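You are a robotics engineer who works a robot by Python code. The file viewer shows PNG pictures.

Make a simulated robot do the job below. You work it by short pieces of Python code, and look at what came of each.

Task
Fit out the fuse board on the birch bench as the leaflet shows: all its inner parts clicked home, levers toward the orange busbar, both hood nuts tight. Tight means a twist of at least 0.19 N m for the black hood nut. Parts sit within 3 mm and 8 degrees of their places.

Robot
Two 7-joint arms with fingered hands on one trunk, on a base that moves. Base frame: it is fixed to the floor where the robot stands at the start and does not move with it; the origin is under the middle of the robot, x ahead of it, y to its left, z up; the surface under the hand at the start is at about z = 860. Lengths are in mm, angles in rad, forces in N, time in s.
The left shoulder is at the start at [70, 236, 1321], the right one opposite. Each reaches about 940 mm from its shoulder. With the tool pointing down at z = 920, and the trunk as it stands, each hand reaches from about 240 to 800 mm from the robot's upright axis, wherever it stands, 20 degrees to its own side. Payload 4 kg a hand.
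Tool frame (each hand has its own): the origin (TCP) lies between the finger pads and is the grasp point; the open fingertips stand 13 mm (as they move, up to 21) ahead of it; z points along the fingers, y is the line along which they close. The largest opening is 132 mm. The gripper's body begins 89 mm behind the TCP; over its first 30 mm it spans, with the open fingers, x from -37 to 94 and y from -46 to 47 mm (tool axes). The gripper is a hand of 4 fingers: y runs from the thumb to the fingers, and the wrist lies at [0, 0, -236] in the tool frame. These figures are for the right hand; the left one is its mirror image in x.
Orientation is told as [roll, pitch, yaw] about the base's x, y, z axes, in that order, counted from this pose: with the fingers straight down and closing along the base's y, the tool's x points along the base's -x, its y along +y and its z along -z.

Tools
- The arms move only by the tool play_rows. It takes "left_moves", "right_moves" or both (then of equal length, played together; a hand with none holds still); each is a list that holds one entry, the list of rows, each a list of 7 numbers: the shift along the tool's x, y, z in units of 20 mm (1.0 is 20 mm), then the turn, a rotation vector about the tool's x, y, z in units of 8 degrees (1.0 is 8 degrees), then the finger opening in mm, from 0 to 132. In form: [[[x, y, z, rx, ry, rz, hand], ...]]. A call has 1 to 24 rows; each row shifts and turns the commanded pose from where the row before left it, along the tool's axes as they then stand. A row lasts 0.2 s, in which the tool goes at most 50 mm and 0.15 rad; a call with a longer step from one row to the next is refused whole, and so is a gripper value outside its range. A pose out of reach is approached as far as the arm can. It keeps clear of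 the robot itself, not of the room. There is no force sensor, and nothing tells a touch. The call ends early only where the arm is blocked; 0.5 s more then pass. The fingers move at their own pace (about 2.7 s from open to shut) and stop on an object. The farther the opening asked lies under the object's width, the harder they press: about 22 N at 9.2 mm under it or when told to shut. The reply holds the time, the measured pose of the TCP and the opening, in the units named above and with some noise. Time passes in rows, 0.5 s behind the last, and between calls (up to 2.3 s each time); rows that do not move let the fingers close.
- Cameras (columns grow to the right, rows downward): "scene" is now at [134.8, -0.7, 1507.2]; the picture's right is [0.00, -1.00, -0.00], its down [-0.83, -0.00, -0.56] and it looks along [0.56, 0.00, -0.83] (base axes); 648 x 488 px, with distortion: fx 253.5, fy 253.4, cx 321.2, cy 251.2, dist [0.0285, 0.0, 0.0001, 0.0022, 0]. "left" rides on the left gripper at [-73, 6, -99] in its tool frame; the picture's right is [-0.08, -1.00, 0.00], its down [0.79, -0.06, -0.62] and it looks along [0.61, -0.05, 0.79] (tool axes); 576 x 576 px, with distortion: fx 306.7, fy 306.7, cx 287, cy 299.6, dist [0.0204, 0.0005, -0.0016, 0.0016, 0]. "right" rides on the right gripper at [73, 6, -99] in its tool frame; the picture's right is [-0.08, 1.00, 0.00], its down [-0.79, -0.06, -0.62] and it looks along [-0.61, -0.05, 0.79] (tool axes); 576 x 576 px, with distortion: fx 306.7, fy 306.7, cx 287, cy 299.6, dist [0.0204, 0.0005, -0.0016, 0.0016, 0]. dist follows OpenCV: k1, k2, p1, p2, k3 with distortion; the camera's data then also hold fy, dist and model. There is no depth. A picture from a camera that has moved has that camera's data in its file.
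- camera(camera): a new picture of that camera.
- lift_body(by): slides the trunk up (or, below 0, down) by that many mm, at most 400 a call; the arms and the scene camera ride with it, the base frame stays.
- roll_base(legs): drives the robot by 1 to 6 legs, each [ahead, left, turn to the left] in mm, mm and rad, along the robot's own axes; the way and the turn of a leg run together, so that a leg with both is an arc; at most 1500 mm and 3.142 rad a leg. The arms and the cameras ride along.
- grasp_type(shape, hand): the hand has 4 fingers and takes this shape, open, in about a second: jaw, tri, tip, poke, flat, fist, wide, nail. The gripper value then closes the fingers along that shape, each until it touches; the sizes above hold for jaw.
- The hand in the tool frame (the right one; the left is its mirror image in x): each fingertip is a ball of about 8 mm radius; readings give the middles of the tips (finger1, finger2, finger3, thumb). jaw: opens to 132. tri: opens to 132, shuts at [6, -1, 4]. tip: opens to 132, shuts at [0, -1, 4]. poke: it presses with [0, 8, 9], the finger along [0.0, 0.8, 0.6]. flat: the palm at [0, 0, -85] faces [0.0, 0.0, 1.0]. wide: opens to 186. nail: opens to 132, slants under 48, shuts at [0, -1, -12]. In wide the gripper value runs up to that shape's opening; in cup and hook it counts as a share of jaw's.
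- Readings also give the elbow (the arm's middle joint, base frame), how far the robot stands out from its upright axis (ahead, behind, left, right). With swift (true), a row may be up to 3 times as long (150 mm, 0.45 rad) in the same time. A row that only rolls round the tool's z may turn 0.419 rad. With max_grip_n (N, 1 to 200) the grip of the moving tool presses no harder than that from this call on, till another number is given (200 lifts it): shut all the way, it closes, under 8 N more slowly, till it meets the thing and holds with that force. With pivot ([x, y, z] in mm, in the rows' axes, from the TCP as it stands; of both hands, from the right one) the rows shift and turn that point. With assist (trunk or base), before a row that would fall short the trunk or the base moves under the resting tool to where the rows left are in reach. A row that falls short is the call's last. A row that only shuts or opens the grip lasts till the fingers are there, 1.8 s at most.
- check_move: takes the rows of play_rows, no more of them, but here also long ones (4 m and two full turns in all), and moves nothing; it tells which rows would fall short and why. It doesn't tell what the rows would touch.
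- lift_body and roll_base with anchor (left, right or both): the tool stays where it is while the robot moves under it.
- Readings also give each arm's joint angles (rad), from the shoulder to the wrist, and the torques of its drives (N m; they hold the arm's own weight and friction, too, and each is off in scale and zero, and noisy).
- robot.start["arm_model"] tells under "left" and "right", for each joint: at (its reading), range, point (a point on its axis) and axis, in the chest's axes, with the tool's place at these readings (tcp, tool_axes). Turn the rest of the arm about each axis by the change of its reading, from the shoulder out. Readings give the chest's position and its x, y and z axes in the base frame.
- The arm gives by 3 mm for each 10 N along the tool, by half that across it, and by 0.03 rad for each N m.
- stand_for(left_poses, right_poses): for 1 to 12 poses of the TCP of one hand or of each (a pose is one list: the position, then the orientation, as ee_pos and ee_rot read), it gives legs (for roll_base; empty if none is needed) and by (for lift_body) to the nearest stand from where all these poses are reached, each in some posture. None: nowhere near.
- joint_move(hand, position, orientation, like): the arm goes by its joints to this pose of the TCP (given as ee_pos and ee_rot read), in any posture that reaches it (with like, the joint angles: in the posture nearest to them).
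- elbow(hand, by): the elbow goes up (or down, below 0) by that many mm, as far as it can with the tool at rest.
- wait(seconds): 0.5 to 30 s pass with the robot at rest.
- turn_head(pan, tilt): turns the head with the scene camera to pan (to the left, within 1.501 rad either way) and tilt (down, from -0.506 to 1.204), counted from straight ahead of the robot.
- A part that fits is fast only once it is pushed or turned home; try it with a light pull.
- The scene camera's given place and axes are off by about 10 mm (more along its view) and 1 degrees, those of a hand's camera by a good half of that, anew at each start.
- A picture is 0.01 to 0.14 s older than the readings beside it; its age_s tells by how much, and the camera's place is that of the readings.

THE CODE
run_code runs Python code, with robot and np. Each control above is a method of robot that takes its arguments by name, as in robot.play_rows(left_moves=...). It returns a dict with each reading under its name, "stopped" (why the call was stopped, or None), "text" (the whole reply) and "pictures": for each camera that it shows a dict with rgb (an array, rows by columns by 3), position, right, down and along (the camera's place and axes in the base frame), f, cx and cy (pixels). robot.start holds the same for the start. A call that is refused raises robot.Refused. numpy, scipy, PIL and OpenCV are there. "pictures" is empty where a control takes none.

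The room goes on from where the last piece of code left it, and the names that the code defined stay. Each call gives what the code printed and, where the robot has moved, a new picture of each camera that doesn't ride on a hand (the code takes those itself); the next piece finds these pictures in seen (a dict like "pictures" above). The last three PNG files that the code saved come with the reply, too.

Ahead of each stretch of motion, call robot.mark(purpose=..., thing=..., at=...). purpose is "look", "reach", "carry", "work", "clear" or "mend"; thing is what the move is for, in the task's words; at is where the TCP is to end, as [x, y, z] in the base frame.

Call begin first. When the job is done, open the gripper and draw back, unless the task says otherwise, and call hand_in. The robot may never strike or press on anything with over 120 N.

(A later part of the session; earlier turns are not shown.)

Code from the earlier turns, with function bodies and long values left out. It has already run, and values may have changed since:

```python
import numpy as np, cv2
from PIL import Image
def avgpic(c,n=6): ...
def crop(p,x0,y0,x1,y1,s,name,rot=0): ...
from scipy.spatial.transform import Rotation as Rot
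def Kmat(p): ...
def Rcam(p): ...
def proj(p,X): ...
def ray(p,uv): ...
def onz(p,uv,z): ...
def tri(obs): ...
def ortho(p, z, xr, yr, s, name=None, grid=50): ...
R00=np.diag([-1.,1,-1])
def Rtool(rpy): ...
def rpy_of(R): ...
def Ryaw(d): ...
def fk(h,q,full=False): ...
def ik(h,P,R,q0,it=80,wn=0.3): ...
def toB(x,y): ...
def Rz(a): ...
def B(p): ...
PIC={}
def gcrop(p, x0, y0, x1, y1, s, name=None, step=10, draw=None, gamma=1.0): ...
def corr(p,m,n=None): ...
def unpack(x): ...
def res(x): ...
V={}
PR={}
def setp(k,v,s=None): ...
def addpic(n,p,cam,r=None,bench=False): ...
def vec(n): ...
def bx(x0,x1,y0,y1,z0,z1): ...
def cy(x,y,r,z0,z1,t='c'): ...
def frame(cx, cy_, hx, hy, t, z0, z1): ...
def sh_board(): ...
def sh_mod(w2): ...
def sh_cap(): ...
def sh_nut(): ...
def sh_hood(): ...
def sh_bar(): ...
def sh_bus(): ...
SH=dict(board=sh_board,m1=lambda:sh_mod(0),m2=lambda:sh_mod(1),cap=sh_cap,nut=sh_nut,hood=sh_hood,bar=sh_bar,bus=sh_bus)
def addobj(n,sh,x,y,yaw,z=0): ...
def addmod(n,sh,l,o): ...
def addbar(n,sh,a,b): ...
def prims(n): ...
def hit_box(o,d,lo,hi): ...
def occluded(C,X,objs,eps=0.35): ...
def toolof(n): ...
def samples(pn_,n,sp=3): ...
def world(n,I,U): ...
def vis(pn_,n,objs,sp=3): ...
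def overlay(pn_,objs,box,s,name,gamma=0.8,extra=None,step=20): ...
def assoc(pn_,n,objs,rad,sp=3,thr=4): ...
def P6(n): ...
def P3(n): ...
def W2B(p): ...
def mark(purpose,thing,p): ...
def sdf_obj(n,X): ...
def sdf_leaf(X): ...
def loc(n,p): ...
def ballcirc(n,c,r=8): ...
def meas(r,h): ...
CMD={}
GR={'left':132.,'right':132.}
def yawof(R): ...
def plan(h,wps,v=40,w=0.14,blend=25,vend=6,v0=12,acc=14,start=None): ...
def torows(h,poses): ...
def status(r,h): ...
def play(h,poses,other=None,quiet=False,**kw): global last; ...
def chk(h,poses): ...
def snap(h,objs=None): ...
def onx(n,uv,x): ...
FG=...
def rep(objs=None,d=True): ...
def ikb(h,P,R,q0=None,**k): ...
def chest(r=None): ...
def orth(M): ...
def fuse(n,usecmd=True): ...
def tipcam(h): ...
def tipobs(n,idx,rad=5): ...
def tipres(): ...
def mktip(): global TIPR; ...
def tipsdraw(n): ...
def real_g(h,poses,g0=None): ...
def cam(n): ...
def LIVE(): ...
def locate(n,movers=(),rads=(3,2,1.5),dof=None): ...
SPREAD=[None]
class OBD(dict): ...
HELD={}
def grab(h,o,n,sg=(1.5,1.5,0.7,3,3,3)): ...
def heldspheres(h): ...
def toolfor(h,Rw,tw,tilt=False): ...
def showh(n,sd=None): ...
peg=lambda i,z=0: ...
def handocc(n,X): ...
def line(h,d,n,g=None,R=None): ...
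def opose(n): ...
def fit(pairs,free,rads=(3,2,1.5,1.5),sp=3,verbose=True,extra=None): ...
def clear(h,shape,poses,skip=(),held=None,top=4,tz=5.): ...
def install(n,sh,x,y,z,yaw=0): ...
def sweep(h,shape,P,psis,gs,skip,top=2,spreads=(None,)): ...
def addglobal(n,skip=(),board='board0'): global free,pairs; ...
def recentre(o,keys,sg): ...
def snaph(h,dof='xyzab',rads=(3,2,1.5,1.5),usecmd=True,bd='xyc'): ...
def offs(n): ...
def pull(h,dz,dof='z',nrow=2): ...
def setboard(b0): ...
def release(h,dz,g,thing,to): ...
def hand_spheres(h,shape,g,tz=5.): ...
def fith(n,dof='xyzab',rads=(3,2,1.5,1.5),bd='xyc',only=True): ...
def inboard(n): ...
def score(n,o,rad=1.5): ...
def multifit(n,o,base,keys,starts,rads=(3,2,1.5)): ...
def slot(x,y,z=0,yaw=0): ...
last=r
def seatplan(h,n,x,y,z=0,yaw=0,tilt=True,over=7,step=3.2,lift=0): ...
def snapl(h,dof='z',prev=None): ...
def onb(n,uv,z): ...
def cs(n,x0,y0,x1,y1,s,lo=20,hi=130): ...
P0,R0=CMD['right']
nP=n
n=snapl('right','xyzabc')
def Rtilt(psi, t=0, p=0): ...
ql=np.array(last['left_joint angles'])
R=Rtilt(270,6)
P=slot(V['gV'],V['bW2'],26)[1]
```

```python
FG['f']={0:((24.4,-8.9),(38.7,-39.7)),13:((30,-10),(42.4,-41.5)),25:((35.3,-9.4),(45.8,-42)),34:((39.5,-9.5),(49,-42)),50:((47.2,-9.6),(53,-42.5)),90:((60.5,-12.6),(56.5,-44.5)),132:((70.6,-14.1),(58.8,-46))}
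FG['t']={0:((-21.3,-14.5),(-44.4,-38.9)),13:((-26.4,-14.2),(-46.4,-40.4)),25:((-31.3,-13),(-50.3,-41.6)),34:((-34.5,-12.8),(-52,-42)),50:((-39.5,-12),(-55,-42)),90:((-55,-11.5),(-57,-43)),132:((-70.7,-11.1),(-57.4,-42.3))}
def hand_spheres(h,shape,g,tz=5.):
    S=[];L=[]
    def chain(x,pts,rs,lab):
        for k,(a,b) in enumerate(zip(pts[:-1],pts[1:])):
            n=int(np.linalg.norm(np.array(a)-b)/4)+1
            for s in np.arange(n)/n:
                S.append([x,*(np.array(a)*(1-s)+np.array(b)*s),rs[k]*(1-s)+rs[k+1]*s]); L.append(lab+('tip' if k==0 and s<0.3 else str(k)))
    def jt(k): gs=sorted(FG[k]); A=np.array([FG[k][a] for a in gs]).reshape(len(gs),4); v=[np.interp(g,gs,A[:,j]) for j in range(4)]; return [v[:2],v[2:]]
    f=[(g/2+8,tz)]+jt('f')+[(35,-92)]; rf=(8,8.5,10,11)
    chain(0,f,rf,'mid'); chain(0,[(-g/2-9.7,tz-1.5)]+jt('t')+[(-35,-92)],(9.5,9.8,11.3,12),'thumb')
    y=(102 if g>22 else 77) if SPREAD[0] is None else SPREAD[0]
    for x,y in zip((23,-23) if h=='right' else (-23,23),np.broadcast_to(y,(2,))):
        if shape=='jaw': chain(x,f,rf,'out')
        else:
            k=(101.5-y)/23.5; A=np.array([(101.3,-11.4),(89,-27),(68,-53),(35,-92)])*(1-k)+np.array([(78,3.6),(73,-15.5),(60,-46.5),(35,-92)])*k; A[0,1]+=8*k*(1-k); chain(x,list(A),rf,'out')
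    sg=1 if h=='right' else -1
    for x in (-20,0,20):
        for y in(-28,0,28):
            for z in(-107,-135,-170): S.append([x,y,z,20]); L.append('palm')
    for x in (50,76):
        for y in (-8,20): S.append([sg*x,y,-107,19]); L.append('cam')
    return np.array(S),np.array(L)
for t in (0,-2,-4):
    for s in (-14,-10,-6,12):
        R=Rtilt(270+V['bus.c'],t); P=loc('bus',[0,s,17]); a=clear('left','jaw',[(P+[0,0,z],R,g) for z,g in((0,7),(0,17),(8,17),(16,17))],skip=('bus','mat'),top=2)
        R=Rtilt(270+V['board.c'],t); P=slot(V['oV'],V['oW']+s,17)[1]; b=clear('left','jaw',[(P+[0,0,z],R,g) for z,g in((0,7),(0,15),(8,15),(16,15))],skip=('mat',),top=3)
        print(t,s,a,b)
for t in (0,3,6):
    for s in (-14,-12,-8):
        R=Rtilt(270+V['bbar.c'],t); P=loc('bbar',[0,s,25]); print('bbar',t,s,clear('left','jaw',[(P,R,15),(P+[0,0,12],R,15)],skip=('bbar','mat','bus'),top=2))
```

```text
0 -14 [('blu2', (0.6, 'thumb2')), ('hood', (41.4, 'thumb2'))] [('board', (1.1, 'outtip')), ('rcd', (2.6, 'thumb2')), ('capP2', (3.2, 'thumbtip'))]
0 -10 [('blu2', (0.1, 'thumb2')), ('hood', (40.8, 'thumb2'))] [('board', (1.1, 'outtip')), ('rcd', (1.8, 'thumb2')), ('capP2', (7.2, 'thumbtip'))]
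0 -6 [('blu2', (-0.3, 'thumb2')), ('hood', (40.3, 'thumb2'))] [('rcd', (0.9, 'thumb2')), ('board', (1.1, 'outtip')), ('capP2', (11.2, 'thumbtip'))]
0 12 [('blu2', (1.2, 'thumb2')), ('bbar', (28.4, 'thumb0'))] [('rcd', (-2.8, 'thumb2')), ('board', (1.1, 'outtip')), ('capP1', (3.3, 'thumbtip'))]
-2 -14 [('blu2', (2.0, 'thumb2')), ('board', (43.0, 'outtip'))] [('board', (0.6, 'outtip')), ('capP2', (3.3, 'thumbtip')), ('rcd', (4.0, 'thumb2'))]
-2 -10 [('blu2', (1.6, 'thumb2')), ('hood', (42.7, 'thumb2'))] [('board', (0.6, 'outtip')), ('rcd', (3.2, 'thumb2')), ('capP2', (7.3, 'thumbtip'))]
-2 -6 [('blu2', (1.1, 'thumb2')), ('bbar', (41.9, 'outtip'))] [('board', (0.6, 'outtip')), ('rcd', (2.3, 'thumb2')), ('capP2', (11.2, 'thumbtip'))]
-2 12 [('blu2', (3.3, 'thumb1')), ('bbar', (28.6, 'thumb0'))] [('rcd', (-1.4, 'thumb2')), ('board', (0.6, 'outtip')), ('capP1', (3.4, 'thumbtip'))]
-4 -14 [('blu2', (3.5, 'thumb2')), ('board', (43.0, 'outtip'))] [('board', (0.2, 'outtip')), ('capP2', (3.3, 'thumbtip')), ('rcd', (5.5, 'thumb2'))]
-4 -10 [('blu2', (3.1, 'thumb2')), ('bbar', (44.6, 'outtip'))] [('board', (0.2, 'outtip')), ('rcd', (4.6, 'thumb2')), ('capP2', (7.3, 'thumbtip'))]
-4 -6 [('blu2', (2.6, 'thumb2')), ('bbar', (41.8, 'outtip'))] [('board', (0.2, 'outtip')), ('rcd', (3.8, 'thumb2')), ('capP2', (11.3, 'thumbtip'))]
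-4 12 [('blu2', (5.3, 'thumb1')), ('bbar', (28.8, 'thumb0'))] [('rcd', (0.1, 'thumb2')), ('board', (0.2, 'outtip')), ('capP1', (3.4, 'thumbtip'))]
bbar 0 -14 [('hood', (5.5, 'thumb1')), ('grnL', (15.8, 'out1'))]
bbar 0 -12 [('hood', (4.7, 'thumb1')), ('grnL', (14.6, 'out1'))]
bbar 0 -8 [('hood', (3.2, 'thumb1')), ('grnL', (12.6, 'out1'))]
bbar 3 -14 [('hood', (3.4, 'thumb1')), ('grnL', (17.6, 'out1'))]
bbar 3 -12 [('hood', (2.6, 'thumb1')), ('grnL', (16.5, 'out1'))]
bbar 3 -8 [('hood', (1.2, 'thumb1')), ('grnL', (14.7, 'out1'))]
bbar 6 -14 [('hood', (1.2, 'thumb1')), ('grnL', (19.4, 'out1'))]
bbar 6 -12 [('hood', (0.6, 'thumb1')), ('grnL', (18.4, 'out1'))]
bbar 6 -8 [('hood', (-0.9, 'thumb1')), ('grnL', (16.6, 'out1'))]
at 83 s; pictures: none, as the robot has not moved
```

```python
import inspect, time
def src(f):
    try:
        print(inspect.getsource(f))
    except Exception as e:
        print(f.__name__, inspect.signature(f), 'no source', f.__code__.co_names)
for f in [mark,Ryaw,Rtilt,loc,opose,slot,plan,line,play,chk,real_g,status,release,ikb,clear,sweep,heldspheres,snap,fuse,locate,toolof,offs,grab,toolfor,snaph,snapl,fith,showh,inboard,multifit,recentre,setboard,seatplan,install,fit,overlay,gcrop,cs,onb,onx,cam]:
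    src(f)
```

```text
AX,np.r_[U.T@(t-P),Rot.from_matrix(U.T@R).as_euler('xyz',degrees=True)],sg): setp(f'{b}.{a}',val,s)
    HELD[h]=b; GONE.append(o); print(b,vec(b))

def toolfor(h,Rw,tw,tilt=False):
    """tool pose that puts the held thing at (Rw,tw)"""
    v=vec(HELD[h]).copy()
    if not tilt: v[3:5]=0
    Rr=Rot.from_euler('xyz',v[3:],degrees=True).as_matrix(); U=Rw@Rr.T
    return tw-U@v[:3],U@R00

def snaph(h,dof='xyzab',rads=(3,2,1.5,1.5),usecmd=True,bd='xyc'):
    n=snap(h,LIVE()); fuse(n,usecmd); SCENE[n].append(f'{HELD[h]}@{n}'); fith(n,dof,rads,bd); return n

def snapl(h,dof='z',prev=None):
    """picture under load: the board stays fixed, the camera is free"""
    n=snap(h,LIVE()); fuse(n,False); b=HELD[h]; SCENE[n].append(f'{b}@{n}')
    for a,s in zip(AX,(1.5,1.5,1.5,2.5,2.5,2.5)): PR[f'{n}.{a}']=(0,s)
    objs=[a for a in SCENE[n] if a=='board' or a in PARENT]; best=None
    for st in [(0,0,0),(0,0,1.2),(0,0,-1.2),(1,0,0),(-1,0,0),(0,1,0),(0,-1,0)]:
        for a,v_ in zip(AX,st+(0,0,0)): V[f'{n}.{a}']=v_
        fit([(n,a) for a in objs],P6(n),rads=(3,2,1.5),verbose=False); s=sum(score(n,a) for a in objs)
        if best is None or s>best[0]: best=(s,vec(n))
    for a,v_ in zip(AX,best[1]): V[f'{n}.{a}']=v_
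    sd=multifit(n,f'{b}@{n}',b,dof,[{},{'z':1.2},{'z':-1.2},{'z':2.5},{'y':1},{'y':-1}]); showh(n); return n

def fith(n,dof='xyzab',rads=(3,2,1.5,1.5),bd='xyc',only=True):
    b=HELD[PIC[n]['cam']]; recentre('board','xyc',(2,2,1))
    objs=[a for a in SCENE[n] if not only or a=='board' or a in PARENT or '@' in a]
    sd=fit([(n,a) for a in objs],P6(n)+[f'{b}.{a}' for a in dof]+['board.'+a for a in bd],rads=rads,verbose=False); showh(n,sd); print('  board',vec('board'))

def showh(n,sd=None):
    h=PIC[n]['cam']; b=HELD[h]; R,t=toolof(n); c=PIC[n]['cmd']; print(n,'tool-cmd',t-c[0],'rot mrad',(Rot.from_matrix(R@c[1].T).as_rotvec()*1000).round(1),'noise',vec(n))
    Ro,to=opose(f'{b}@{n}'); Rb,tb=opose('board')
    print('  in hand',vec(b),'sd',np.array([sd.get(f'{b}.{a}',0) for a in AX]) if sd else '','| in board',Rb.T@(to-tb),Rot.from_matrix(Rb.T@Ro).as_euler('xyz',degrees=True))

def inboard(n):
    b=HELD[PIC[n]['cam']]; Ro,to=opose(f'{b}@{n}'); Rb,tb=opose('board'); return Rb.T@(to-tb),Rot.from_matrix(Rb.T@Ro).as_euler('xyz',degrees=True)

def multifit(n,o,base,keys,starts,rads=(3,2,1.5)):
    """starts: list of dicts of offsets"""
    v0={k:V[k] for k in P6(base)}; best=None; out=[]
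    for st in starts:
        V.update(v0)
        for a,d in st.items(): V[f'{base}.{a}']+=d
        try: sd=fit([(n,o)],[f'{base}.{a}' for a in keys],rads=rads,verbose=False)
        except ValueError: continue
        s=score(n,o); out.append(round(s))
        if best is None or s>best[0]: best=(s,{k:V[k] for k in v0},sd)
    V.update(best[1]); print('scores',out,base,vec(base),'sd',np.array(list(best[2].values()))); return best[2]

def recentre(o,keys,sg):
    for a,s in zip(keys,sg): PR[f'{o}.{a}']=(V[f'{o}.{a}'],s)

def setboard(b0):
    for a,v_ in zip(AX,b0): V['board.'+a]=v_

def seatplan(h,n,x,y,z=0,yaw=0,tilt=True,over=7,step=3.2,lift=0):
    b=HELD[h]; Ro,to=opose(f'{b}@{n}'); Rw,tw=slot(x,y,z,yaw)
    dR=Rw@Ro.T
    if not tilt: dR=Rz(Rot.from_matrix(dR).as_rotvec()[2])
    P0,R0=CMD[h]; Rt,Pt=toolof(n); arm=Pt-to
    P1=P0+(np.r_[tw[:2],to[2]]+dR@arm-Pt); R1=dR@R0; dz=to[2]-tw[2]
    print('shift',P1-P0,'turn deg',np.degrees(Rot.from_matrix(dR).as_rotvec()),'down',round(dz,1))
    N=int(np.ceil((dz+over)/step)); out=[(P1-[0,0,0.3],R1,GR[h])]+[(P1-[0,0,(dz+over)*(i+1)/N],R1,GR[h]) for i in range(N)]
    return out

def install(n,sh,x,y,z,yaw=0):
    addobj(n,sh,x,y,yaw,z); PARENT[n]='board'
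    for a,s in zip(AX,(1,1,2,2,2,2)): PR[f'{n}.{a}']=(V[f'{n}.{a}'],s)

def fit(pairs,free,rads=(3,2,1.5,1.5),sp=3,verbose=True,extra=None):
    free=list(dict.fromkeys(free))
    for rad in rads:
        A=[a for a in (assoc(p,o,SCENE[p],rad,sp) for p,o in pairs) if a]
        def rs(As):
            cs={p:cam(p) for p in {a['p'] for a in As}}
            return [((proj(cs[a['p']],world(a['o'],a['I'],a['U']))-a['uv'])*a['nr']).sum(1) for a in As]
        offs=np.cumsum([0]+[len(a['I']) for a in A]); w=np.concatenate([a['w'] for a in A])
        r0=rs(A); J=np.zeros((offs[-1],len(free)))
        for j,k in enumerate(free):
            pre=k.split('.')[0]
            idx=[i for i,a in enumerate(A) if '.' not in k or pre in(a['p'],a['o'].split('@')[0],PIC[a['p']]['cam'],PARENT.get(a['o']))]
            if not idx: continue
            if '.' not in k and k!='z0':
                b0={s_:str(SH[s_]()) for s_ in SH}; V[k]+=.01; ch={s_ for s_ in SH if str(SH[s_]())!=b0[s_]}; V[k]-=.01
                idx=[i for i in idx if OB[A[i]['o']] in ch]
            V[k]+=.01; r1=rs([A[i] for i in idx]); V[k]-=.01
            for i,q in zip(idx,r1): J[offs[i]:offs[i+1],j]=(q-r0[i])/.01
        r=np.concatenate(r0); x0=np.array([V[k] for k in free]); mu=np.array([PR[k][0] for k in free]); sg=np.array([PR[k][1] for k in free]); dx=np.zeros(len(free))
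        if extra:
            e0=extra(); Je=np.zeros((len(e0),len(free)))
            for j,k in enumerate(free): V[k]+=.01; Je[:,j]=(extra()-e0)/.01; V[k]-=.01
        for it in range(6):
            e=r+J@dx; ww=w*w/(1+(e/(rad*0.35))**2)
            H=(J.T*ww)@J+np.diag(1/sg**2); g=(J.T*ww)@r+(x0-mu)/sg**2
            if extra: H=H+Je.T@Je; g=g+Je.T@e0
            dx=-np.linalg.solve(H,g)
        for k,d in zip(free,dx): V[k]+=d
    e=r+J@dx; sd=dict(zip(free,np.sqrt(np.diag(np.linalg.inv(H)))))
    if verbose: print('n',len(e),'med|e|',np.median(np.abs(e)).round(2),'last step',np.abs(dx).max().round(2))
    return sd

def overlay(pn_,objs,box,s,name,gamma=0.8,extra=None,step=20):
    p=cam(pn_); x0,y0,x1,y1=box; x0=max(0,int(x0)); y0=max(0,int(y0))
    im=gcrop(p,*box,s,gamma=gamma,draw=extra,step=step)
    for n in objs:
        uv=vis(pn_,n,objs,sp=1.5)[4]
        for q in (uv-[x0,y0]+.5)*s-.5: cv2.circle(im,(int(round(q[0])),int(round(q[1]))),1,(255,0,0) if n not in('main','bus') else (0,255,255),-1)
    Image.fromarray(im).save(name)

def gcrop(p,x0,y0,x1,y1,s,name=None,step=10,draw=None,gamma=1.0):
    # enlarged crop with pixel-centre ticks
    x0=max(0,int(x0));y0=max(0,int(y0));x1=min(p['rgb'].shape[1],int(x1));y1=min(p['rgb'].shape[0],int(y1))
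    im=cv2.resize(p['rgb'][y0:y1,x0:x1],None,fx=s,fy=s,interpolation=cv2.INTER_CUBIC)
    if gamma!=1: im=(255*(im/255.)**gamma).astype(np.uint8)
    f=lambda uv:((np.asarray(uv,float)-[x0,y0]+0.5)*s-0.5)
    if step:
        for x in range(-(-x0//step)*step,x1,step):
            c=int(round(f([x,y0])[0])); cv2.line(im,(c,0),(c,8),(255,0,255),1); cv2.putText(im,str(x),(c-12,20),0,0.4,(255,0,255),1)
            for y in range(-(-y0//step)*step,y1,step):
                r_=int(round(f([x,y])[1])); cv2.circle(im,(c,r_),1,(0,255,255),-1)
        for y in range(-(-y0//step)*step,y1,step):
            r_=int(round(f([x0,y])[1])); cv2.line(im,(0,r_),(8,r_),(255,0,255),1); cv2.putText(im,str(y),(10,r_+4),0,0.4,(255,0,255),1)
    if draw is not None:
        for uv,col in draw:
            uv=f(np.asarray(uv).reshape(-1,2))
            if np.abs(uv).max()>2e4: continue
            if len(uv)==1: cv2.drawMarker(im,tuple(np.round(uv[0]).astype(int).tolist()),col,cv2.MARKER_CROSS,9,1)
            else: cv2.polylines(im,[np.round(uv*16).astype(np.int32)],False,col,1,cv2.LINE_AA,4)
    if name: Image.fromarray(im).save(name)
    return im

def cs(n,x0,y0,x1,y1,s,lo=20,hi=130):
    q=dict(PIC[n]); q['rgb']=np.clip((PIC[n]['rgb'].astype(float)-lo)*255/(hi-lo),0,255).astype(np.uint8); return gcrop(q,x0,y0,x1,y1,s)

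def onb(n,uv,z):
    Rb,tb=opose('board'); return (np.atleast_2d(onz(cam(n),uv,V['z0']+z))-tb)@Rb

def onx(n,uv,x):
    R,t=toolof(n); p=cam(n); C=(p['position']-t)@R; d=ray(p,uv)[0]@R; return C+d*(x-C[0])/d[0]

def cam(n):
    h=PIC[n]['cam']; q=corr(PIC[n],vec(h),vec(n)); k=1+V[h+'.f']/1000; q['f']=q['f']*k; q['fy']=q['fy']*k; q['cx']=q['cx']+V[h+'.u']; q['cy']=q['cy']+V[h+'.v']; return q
at 83 s; pictures: none, as the robot has not moved
```

```python
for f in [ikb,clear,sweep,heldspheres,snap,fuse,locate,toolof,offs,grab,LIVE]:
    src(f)
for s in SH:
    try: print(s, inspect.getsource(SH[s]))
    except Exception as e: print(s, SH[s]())
```

```text
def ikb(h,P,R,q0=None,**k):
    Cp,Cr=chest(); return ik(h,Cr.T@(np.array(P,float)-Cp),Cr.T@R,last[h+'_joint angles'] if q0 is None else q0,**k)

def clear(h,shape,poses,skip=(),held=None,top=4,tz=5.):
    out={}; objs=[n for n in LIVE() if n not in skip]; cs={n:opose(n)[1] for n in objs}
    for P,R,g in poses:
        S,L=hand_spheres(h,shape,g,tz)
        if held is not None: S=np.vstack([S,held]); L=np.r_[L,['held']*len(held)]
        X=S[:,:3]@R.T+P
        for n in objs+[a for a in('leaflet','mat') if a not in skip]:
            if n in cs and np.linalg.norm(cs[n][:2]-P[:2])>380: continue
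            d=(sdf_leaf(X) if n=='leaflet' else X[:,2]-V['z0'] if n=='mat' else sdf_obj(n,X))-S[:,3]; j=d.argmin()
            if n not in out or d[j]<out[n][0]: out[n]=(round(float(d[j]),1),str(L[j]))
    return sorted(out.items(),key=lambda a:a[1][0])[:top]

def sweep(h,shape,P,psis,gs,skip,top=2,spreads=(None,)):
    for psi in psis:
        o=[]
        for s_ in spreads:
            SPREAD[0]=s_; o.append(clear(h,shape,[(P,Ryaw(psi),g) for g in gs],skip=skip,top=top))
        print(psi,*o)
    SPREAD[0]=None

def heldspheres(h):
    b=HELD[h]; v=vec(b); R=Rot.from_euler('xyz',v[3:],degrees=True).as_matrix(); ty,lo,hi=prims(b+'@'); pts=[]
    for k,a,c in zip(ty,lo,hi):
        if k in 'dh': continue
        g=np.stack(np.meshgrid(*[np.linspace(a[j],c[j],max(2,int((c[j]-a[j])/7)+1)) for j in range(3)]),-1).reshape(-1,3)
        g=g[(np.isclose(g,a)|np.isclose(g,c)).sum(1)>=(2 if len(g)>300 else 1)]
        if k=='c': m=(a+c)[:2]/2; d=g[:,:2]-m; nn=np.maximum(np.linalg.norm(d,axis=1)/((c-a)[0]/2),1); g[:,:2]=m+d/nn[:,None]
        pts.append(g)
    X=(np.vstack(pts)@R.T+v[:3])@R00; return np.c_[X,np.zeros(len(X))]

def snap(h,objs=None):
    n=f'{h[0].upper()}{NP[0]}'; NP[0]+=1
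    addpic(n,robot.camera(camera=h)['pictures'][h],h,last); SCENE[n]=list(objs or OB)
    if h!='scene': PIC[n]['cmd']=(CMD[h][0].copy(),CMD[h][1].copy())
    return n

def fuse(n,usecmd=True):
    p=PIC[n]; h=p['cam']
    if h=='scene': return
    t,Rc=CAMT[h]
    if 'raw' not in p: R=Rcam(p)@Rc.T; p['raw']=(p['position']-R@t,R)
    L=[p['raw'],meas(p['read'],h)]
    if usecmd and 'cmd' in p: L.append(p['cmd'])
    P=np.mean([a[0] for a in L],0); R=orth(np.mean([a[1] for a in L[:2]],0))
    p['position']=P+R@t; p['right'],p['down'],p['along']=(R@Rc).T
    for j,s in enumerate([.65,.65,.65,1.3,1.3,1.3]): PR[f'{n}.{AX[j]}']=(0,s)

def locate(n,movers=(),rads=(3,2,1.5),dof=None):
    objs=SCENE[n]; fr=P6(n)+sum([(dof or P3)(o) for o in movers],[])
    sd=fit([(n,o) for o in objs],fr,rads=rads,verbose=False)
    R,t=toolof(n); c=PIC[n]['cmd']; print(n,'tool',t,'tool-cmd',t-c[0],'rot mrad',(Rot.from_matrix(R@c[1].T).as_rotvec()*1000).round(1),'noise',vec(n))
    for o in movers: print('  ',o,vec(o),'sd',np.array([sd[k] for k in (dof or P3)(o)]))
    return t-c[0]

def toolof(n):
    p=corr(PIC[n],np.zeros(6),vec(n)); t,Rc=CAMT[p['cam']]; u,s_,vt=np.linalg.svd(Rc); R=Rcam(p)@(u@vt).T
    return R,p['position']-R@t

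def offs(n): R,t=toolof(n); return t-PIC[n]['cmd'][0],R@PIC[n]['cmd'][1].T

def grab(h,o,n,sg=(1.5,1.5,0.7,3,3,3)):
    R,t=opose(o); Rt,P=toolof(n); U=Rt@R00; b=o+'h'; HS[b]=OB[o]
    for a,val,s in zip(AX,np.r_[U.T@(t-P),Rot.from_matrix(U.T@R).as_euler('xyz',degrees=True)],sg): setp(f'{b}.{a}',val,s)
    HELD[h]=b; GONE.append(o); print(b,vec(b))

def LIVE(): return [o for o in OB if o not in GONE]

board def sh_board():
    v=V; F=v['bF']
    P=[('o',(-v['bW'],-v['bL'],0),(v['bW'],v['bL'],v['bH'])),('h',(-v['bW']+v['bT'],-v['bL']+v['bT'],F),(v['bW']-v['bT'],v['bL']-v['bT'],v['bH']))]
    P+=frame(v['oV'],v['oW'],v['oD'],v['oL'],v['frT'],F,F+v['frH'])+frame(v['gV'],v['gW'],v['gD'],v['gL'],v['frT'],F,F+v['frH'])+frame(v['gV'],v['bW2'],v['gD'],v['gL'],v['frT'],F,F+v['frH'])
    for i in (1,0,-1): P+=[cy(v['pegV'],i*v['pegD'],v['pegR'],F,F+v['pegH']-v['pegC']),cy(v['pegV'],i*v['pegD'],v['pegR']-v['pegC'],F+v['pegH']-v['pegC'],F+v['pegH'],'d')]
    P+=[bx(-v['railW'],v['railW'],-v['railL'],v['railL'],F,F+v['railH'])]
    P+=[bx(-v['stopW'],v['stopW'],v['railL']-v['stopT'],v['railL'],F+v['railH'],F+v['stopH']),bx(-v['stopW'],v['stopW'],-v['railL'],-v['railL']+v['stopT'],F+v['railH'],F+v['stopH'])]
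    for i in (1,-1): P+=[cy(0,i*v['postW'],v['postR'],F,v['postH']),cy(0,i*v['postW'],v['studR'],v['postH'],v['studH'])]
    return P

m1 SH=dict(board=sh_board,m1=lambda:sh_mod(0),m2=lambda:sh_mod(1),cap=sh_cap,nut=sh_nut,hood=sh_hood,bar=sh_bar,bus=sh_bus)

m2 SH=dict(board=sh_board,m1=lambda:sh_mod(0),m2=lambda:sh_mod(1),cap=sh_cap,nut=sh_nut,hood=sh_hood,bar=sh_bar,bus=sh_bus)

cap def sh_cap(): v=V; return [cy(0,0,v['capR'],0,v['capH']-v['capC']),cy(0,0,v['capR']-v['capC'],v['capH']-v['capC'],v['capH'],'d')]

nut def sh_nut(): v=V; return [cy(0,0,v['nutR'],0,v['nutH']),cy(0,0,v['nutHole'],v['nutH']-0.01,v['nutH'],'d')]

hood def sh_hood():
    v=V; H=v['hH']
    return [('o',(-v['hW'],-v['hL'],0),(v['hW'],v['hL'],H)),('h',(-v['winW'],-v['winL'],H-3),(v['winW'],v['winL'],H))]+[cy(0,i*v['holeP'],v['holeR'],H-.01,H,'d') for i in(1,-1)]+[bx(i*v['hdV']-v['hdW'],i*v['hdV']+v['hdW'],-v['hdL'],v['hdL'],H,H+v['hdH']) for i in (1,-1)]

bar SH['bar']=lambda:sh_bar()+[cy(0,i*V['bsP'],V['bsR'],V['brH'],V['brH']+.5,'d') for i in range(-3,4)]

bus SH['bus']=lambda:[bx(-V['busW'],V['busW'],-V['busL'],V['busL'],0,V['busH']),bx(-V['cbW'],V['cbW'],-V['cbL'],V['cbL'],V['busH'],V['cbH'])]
at 83 s; pictures: none, as the robot has not moved
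```

```python
n=snap('scene',LIVE()); print(n, LIVE())
overlay(n,[o for o in LIVE()],(60,90,600,400),2.5,'a.png',step=0)
print(CMD,GR)
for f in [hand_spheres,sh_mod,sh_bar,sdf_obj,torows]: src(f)
print({k:round(v,2) for k,v in V.items() if '.' not in k})
```

```text
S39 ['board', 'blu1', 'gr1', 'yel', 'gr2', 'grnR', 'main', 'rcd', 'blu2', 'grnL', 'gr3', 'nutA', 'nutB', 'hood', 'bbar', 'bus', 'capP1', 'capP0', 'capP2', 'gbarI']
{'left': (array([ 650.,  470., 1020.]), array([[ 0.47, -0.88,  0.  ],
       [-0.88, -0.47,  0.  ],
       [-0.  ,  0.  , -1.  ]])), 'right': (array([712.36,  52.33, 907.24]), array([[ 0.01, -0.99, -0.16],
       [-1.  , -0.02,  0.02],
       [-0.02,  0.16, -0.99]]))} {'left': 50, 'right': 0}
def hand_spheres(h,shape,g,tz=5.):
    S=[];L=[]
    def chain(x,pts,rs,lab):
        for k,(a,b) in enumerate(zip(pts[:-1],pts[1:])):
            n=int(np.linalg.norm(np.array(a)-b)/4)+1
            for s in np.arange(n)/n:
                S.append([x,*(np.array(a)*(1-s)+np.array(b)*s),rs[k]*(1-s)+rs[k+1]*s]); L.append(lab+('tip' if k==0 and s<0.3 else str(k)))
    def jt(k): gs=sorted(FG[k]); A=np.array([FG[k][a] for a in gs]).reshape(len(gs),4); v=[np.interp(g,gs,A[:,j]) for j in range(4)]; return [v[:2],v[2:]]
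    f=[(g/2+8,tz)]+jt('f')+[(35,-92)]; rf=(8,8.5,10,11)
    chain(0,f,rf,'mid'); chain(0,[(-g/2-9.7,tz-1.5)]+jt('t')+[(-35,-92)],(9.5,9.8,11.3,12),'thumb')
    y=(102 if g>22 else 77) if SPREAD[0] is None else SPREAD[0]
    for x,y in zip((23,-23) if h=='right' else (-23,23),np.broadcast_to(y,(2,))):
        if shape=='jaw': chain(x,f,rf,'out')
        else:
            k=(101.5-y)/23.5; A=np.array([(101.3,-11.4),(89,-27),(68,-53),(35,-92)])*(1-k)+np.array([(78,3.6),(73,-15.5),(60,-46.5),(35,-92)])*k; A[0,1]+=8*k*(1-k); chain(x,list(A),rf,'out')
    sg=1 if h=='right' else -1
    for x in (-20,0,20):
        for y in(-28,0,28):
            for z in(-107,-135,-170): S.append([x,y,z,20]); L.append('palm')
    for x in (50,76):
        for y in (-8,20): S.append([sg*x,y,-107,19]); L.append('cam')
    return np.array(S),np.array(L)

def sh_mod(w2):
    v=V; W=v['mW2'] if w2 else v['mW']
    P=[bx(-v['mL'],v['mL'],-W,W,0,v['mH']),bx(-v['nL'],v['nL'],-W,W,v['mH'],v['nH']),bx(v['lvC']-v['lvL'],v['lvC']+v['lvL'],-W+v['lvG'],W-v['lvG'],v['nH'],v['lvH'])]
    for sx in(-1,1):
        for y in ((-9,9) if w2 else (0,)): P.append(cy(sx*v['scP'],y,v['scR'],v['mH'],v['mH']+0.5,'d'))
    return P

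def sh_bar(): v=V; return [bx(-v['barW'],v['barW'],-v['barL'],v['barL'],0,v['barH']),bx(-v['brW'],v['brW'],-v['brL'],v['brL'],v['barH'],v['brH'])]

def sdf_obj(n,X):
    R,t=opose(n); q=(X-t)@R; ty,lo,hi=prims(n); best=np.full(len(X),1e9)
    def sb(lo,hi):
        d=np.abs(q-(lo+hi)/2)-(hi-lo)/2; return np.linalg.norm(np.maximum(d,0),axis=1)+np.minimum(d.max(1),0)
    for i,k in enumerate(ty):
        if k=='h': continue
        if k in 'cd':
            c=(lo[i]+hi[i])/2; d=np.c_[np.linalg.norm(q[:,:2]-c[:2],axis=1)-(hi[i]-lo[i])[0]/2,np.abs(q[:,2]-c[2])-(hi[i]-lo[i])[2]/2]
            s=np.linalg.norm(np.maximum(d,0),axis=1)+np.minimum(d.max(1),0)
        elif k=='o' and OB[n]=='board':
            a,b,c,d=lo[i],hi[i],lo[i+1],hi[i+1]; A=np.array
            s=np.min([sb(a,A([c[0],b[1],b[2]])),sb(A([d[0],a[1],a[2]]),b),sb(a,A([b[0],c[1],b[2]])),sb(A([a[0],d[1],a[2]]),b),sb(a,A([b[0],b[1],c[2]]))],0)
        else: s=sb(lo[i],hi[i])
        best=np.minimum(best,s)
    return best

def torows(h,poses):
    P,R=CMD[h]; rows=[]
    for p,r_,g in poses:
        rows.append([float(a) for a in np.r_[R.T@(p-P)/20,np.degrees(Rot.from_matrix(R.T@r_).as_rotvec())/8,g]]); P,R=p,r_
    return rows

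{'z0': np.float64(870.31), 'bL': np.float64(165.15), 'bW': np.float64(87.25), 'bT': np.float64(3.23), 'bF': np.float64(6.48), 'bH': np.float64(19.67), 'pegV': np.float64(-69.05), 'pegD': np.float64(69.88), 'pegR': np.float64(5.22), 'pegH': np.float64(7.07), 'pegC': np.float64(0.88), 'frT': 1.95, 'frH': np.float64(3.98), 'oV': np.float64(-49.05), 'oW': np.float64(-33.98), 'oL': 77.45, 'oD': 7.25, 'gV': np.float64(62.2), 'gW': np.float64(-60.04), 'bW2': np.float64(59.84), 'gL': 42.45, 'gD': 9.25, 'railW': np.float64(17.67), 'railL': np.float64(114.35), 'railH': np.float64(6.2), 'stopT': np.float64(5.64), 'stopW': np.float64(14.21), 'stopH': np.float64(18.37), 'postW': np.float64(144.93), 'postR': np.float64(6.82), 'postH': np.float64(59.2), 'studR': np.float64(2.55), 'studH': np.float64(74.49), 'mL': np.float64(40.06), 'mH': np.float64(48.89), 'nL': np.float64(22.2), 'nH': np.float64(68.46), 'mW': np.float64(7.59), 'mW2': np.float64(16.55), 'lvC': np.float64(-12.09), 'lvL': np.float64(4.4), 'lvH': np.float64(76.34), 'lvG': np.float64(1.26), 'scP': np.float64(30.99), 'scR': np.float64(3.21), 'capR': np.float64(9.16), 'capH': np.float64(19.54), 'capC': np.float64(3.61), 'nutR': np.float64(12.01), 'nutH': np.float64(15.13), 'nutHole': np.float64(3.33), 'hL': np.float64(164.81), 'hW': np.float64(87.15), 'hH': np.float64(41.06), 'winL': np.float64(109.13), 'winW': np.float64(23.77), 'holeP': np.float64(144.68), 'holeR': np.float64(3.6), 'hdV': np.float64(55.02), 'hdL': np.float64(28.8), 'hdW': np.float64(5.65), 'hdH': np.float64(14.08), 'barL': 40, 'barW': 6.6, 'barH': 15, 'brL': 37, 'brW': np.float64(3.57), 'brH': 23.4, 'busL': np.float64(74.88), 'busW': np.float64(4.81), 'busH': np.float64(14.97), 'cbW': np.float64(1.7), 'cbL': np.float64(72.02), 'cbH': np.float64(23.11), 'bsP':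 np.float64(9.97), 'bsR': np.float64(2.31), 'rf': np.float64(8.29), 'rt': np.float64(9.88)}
at 83 s; pictures: a.png
```

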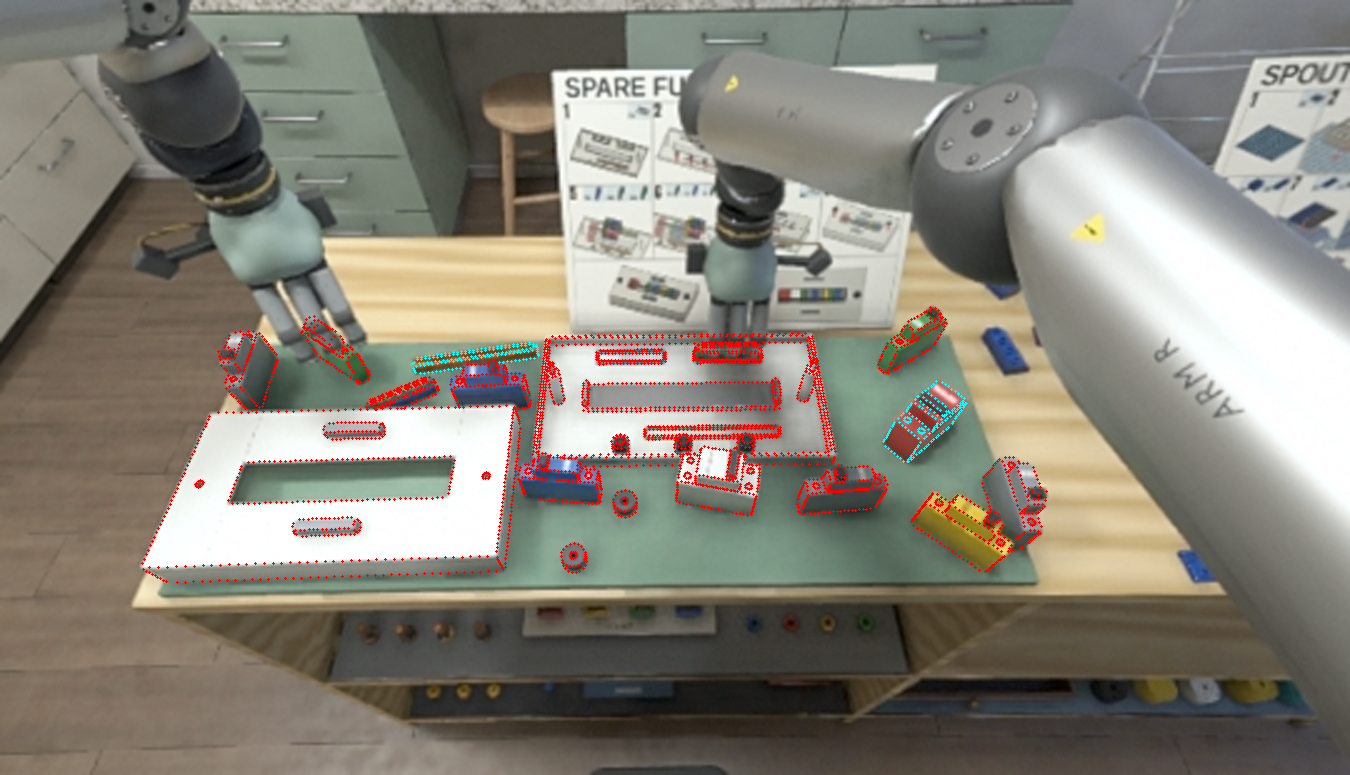

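```python
P0,R0=CMD['right']
c=release('right',-2.5,16,'green bar',P0+[-15,-10,60])
ps=plan('right',[(c+[0,0,25],R0,16,20),(c+[-15,-10,62],Rtilt(88,4),30)],vend=25)
print(clear('right','jaw',real_g('right',ps),skip=('gbarI',)))
play('right',ps)
n=snap('right',LIVE()); fuse(n); recentre('board','xyc',(2,2,1)); locate(n,['board'],dof=lambda o:[o+'.x',o+'.y',o+'.c'])
overlay(n,LIVE(),(0,0,576,576),2,'a.png',step=0)
```

```text
right t=84.8 stop=None cmd=[712.36  52.33 904.74] yaw=90.7 meas-cmd=[-0.89 -0.03 -1.14] rot(mrad)=[-1. -1.  0.] grip=16.3 tips=[[23.1, 15.9, 5.6], [-0.1, 15.1, 5.1], [-23.1, 16.2, 4.9], [0.3, -16.0, 3.5]]
   q=[1.587, -0.094, -2.386, 0.627, -1.136, 0.77, -0.749] tau=[20.17, 0.07, 1.74, -4.52, -0.24, -0.08, -0.08] trunk=[-800.0, 140.0]
[('board', (15.9, 'thumbtip')), ('leaflet', (34.8, 'thumb2')), ('mat', (35.2, 'thumbtip')), ('capP2', (94.5, 'mid1'))]
right t=86.6 stop=None cmd=[697.36  42.33 966.74] yaw=88.0 meas-cmd=[-2.1   0.25  0.26] rot(mrad)=[-2.  1. -2.] grip=30.4 tips=[[23.2, 22.8, 5.1], [0.4, 22.9, 5.0], [-22.4, 23.7, 5.4], [-0.1, -23.9, 3.2]]
   q=[1.747, 0.136, -2.129, 1.065, -1.215, 0.463, -0.579] tau=[19.04, 0.14, 3.76, -3.48, -0.13, -0.07, -0.04] trunk=[-800.0, 140.0]
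R40 tool [696.05  41.35 967.07] tool-cmd [-1.32 -0.98  0.32] rot mrad [-2.9  3.7 -1.8] noise [-0.06 -1.2   0.27 -0.94  3.56  0.52]
   board [648.99 111.62   0.     0.     0.     0.34] sd [0.07 0.09 0.02]
at 87 s; pictures: scene, a.png
```

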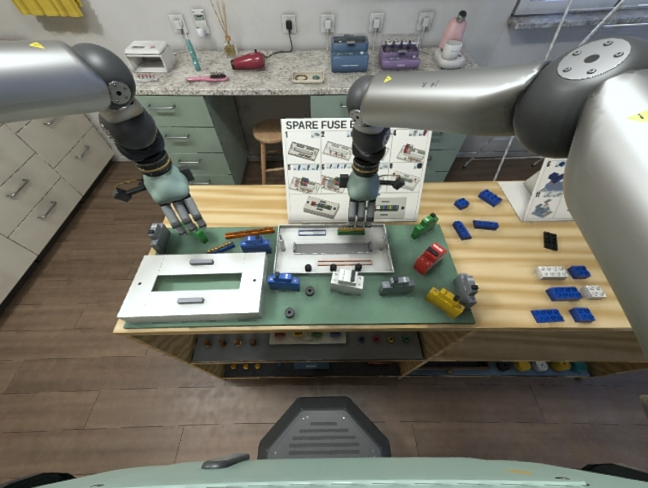

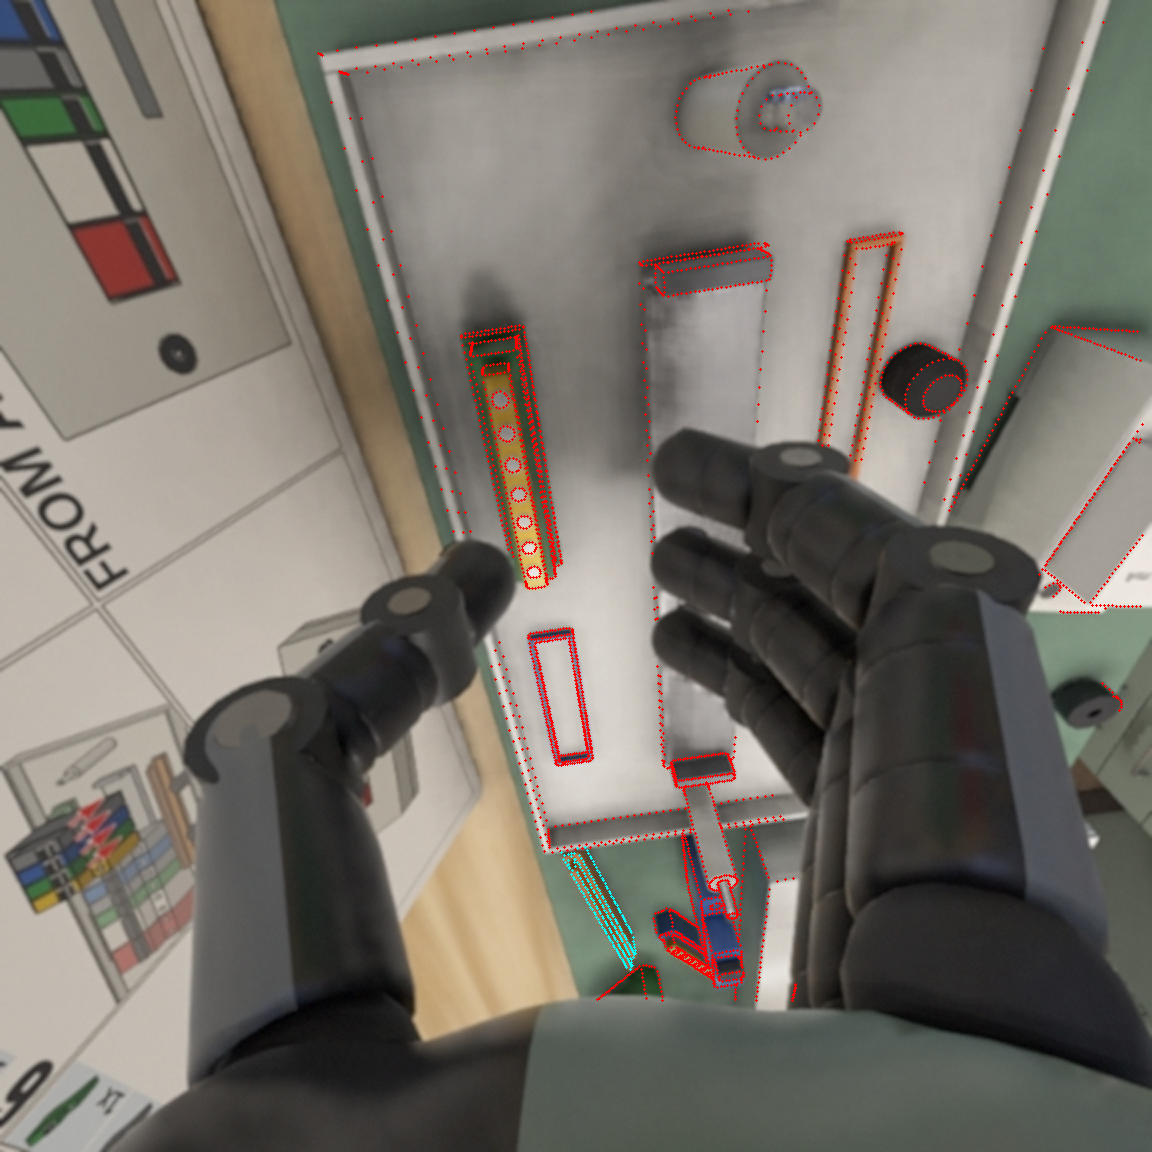

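```python
yb=vec('bus')[5]
for s in (-20,-12,0,12,25):
  for t in (-5,-3,-1,1):
    Pg=loc('bus',[0,s,17]); Rg=Rtilt(270+yb,t)
    print(s,t,clear('left','jaw',[(Pg+[0,0,dz],Rg,17) for dz in (0,5,10,20,30,40,60)],skip=('bus',),top=3))
Pg=loc('bus',[0,-12,17]); Rg=Rtilt(270+yb,-3)
pl=plan('left',[([665,425,1020],Ryaw(195),17),(Pg+[0,0,100],Rtilt(262,-2),17),(Pg+[1,0,45],Rg,17,20)],w=0.145)
print(len(pl),clear('left','jaw',real_g('left',pl)))
print(chk('left',pl))
Pm=loc('main',[0,0,63]); 
pr=plan('right',[([670,0,1010],Ryaw(75),60),([Pm[0],Pm[1],1010],Ryaw(39),70)],v=30)
print(len(pr),clear('right','jaw',real_g('right',pr)));print(chk('right',pr))
```

```text
-20 -5 [('mat', (2.6, 'midtip')), ('blu2', (5.0, 'thumb2')), ('board', (38.5, 'outtip'))]
-20 -3 [('mat', (3.1, 'midtip')), ('blu2', (3.5, 'thumb2')), ('board', (38.6, 'outtip'))]
-20 -1 [('blu2', (2.0, 'thumb2')), ('mat', (3.7, 'midtip')), ('board', (38.6, 'outtip'))]
-20 1 [('blu2', (0.6, 'thumb2')), ('mat', (3.7, 'thumbtip')), ('board', (38.6, 'outtip'))]
-12 -5 [('mat', (2.6, 'midtip')), ('blu2', (4.1, 'thumb2')), ('hood', (45.9, 'thumb2'))]
-12 -3 [('blu2', (2.5, 'thumb2')), ('mat', (3.1, 'midtip')), ('hood', (44.0, 'thumb2'))]
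-12 -1 [('blu2', (1.1, 'thumb2')), ('mat', (3.7, 'midtip')), ('hood', (42.0, 'thumb2'))]
-12 1 [('blu2', (-0.3, 'thumb2')), ('mat', (3.7, 'thumbtip')), ('hood', (40.2, 'thumb2'))]
0 -5 [('mat', (2.6, 'midtip')), ('blu2', (2.7, 'thumb2')), ('bbar', (40.0, 'thumb0'))]
0 -3 [('blu2', (1.1, 'thumb2')), ('mat', (3.1, 'midtip')), ('bbar', (39.9, 'thumb0'))]
0 -1 [('blu2', (-0.3, 'thumb2')), ('mat', (3.7, 'midtip')), ('bbar', (39.6, 'thumb0'))]
0 1 [('blu2', (-1.8, 'thumb2')), ('mat', (3.7, 'thumbtip')), ('hood', (38.5, 'thumb2'))]
12 -5 [('mat', (2.6, 'midtip')), ('blu2', (6.3, 'thumb1')), ('bbar', (28.9, 'thumb0'))]
12 -3 [('mat', (3.1, 'midtip')), ('blu2', (4.3, 'thumb1')), ('bbar', (28.7, 'thumb0'))]
12 -1 [('blu2', (2.3, 'thumb1')), ('mat', (3.7, 'midtip')), ('bbar', (28.5, 'thumb0'))]
12 1 [('blu2', (0.2, 'thumb2')), ('mat', (3.7, 'thumbtip')), ('bbar', (28.3, 'thumb0'))]
25 -5 [('mat', (2.6, 'midtip')), ('blu2', (6.8, 'thumb1')), ('bbar', (16.8, 'thumbtip'))]
25 -3 [('mat', (3.1, 'midtip')), ('blu2', (4.9, 'thumb1')), ('bbar', (16.7, 'thumbtip'))]
25 -1 [('blu2', (3.1, 'thumb1')), ('mat', (3.7, 'midtip')), ('bbar', (16.5, 'thumb0'))]
25 1 [('blu2', (1.3, 'thumb2')), ('mat', (3.7, 'thumbtip')), ('bbar', (16.3, 'thumb0'))]
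24 [('blu2', (22.1, 'thumb1')), ('bus', (28.5, 'outtip')), ('mat', (48.1, 'midtip')), ('board', (57.5, 'outtip'))]
every row is in reach
left fingertips at the last pose, as now bent (base frame): [[813.0, 91.0, 926.0], [817.0, 114.0, 926.0], [820.0, 137.0, 926.0], [749.0, 124.0, 930.0]]
9 [('board', (44.0, 'outtip')), ('main', (56.1, 'midtip')), ('gbarI', (64.0, 'thumbtip')), ('grnR', (72.8, 'thumbtip'))]
every row is in reach
right fingertips at the last pose, as now bent (base frame): [[494.0, -320.0, 1005.0], [516.0, -312.0, 1005.0], [537.0, -303.0, 1005.0], [533.0, -356.0, 1007.0]]
at 87 s; pictures: scene
```

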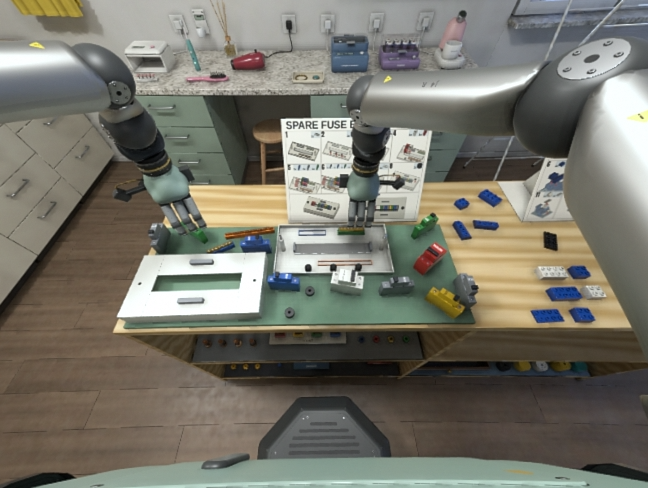

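```python
mark('reach','orange busbar',Pg)
play('left',pl,other=pr)
n=snap('left',LIVE()); fuse(n); d=locate(n,['bus'])
overlay(n,LIVE(),(0,0,576,576),2,'a.png',step=0)
```

```text
left t=92.4 stop=None cmd=[712.72 351.62 932.31] yaw=-80.2 meas-cmd=[-1.59  1.06  0.89] rot(mrad)=[ 1.  5. -4.] grip=17.1 tips=[[-23.4, 16.1, 5.7], [0.5, 15.7, 4.3], [23.1, 15.7, 4.9], [1.1, -17.8, 3.8]]
   q=[1.627, 0.318, -2.014, 0.974, -1.278, 0.318, 2.409] tau=[23.34, 0.61, 7.83, -1.66, -0.04, -0.01, 0.17] trunk=[-800.0, 140.0]
right t=92.4 stop=None cmd=[ 601.17 -156.48 1010.  ] yaw=39.0 meas-cmd=[-0.63 -0.86  0.8 ] rot(mrad)=[ 3. -2.  5.] grip=68.4 tips=[[22.7, 42.6, 6.0], [-0.4, 41.7, 5.0], [-23.5, 42.8, 4.7], [-0.2, -43.3, 4.3]]
   q=[1.951, 0.819, -2.114, 1.751, -1.265, 0.202, 0.218] tau=[15.22, -2.75, 5.11, -1.63, -0.11, -0.23, -0.12] trunk=[-800.0, 140.0]
L41 tool [710.73 352.26 932.08] tool-cmd [-1.99  0.65 -0.23] rot mrad [ 3.8  3.3 -5.4] noise [-0.88  0.07 -0.64  3.2  -0.74 -0.59]
   bus [709.54 364.59   0.     0.     0.     9.67] sd [0.05 0.06 0.05]
at 92 s; pictures: scene, a.png
```

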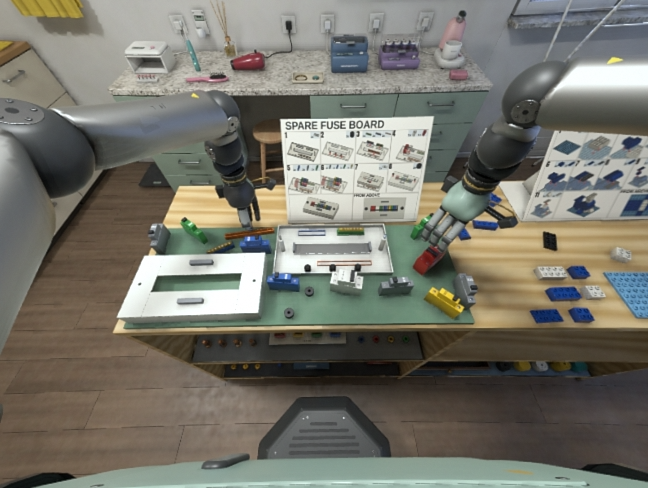

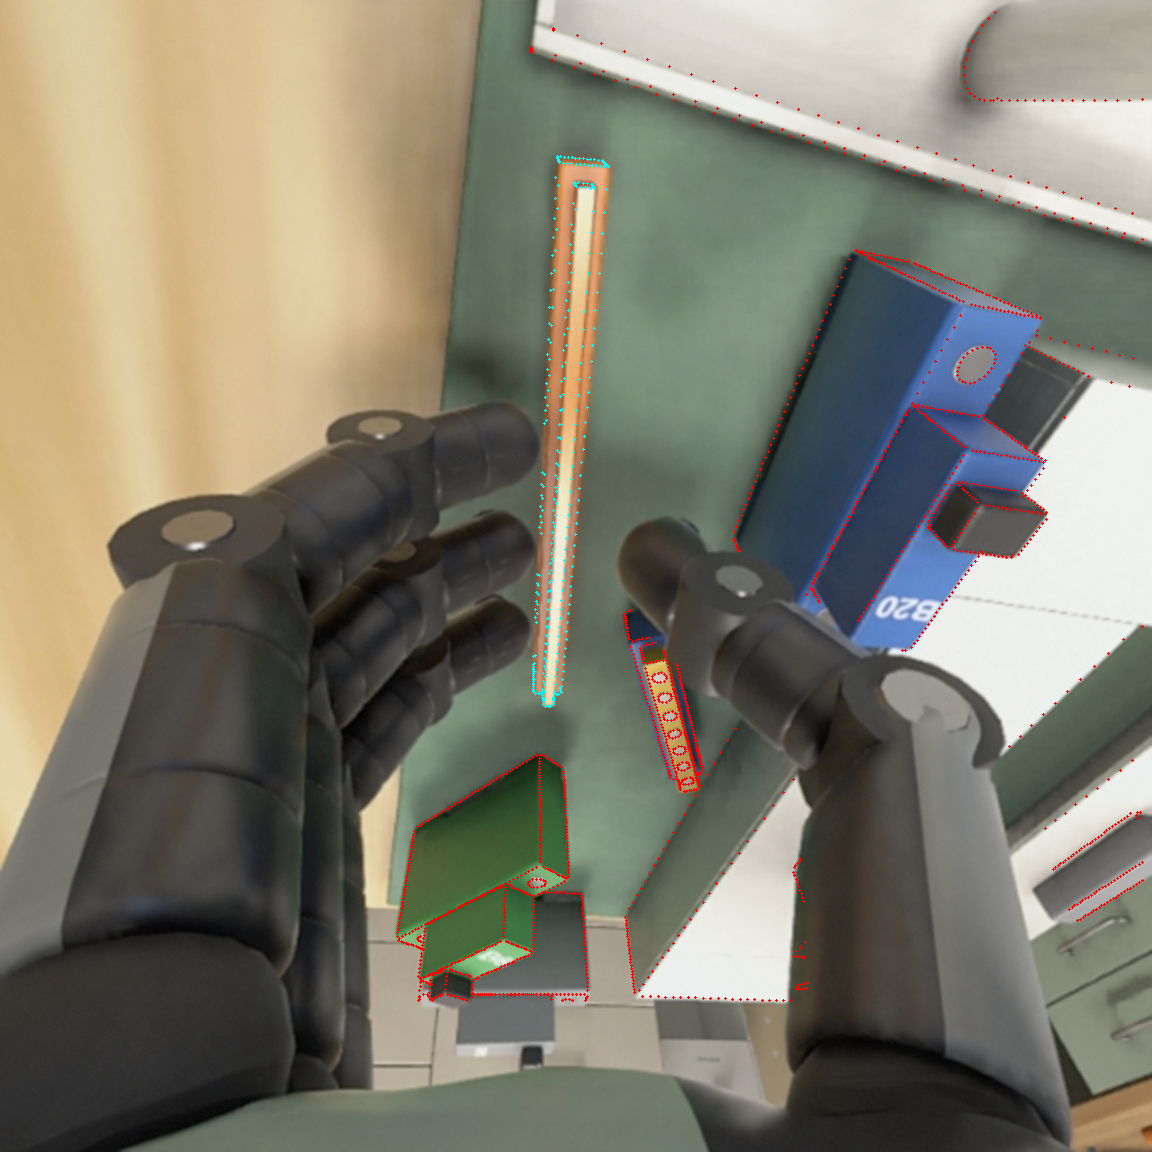

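```python
print([k for k in PIC if k[0]=='L'], vec('left'),[ (k,round(V[k],2),PR[k]) for k in V if k.startswith('left.')])
print(vec('right'),[ (k,round(V[k],2),PR[k]) for k in V if k.startswith('right.')])
def tipdraw(n,rf=8.0,rt=9.7):
    h=PIC[n]['cam']; R,t=toolof(n); p=cam(n); T=np.array(PIC[n]['read'][h+'_fingertips']); out=[]
    for i,q in enumerate(T):
        c=R@q+t; d=c-p['position']; L=np.linalg.norm(d); d/=L; a=np.cross(d,[0,0,1.]); a/=np.linalg.norm(a); b=np.cross(d,a); r=rt if i==3 else rf
        ang=np.linspace(0,2*np.pi,40); rr=r/np.sqrt(1-(r/L)**2)
        out.append((proj(p,c+rr*(np.outer(np.cos(ang),a)+np.outer(np.sin(ang),b))),(255,255,0)))
    return out
gcrop(cam('L41'),200,180,380,370,6,'a.png',draw=tipdraw('L41'),gamma=0.7,step=0)
overlay('L41',LIVE(),(240,0,576,200),4,'b.png',step=0)
```

```text
['L0', 'L1', 'L3', 'L41'] [-0.16  1.5   0.25 -8.71  0.51  0.14] [('left.x', np.float64(-0.16), (0, 4)), ('left.y', np.float64(1.5), (0, 4)), ('left.z', np.float64(0.25), (0, 5)), ('left.a', np.float64(-8.71), (0, 7)), ('left.b', np.float64(0.51), (0, 7)), ('left.c', np.float64(0.14), (0, 7)), ('left.f', np.float64(1.87), (0.0, 5)), ('left.u', 0.0, (0.0, 1)), ('left.v', 0.0, (0.0, 1))]
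[-4.41 -1.51 -9.67 -6.23 12.31  5.29] [('right.x', np.float64(-4.41), (0, 4)), ('right.y', np.float64(-1.51), (0, 4)), ('right.z', np.float64(-9.67), (0, 5)), ('right.a', np.float64(-6.23), (0, 7)), ('right.b', np.float64(12.31), (0, 7)), ('right.c', np.float64(5.29), (0, 7)), ('right.f', np.float64(3.94), (0.0, 5)), ('right.u', 0.0, (0.0, 1)), ('right.v', 0.0, (0.0, 1))]
at 92 s; pictures: a.png, b.png
```

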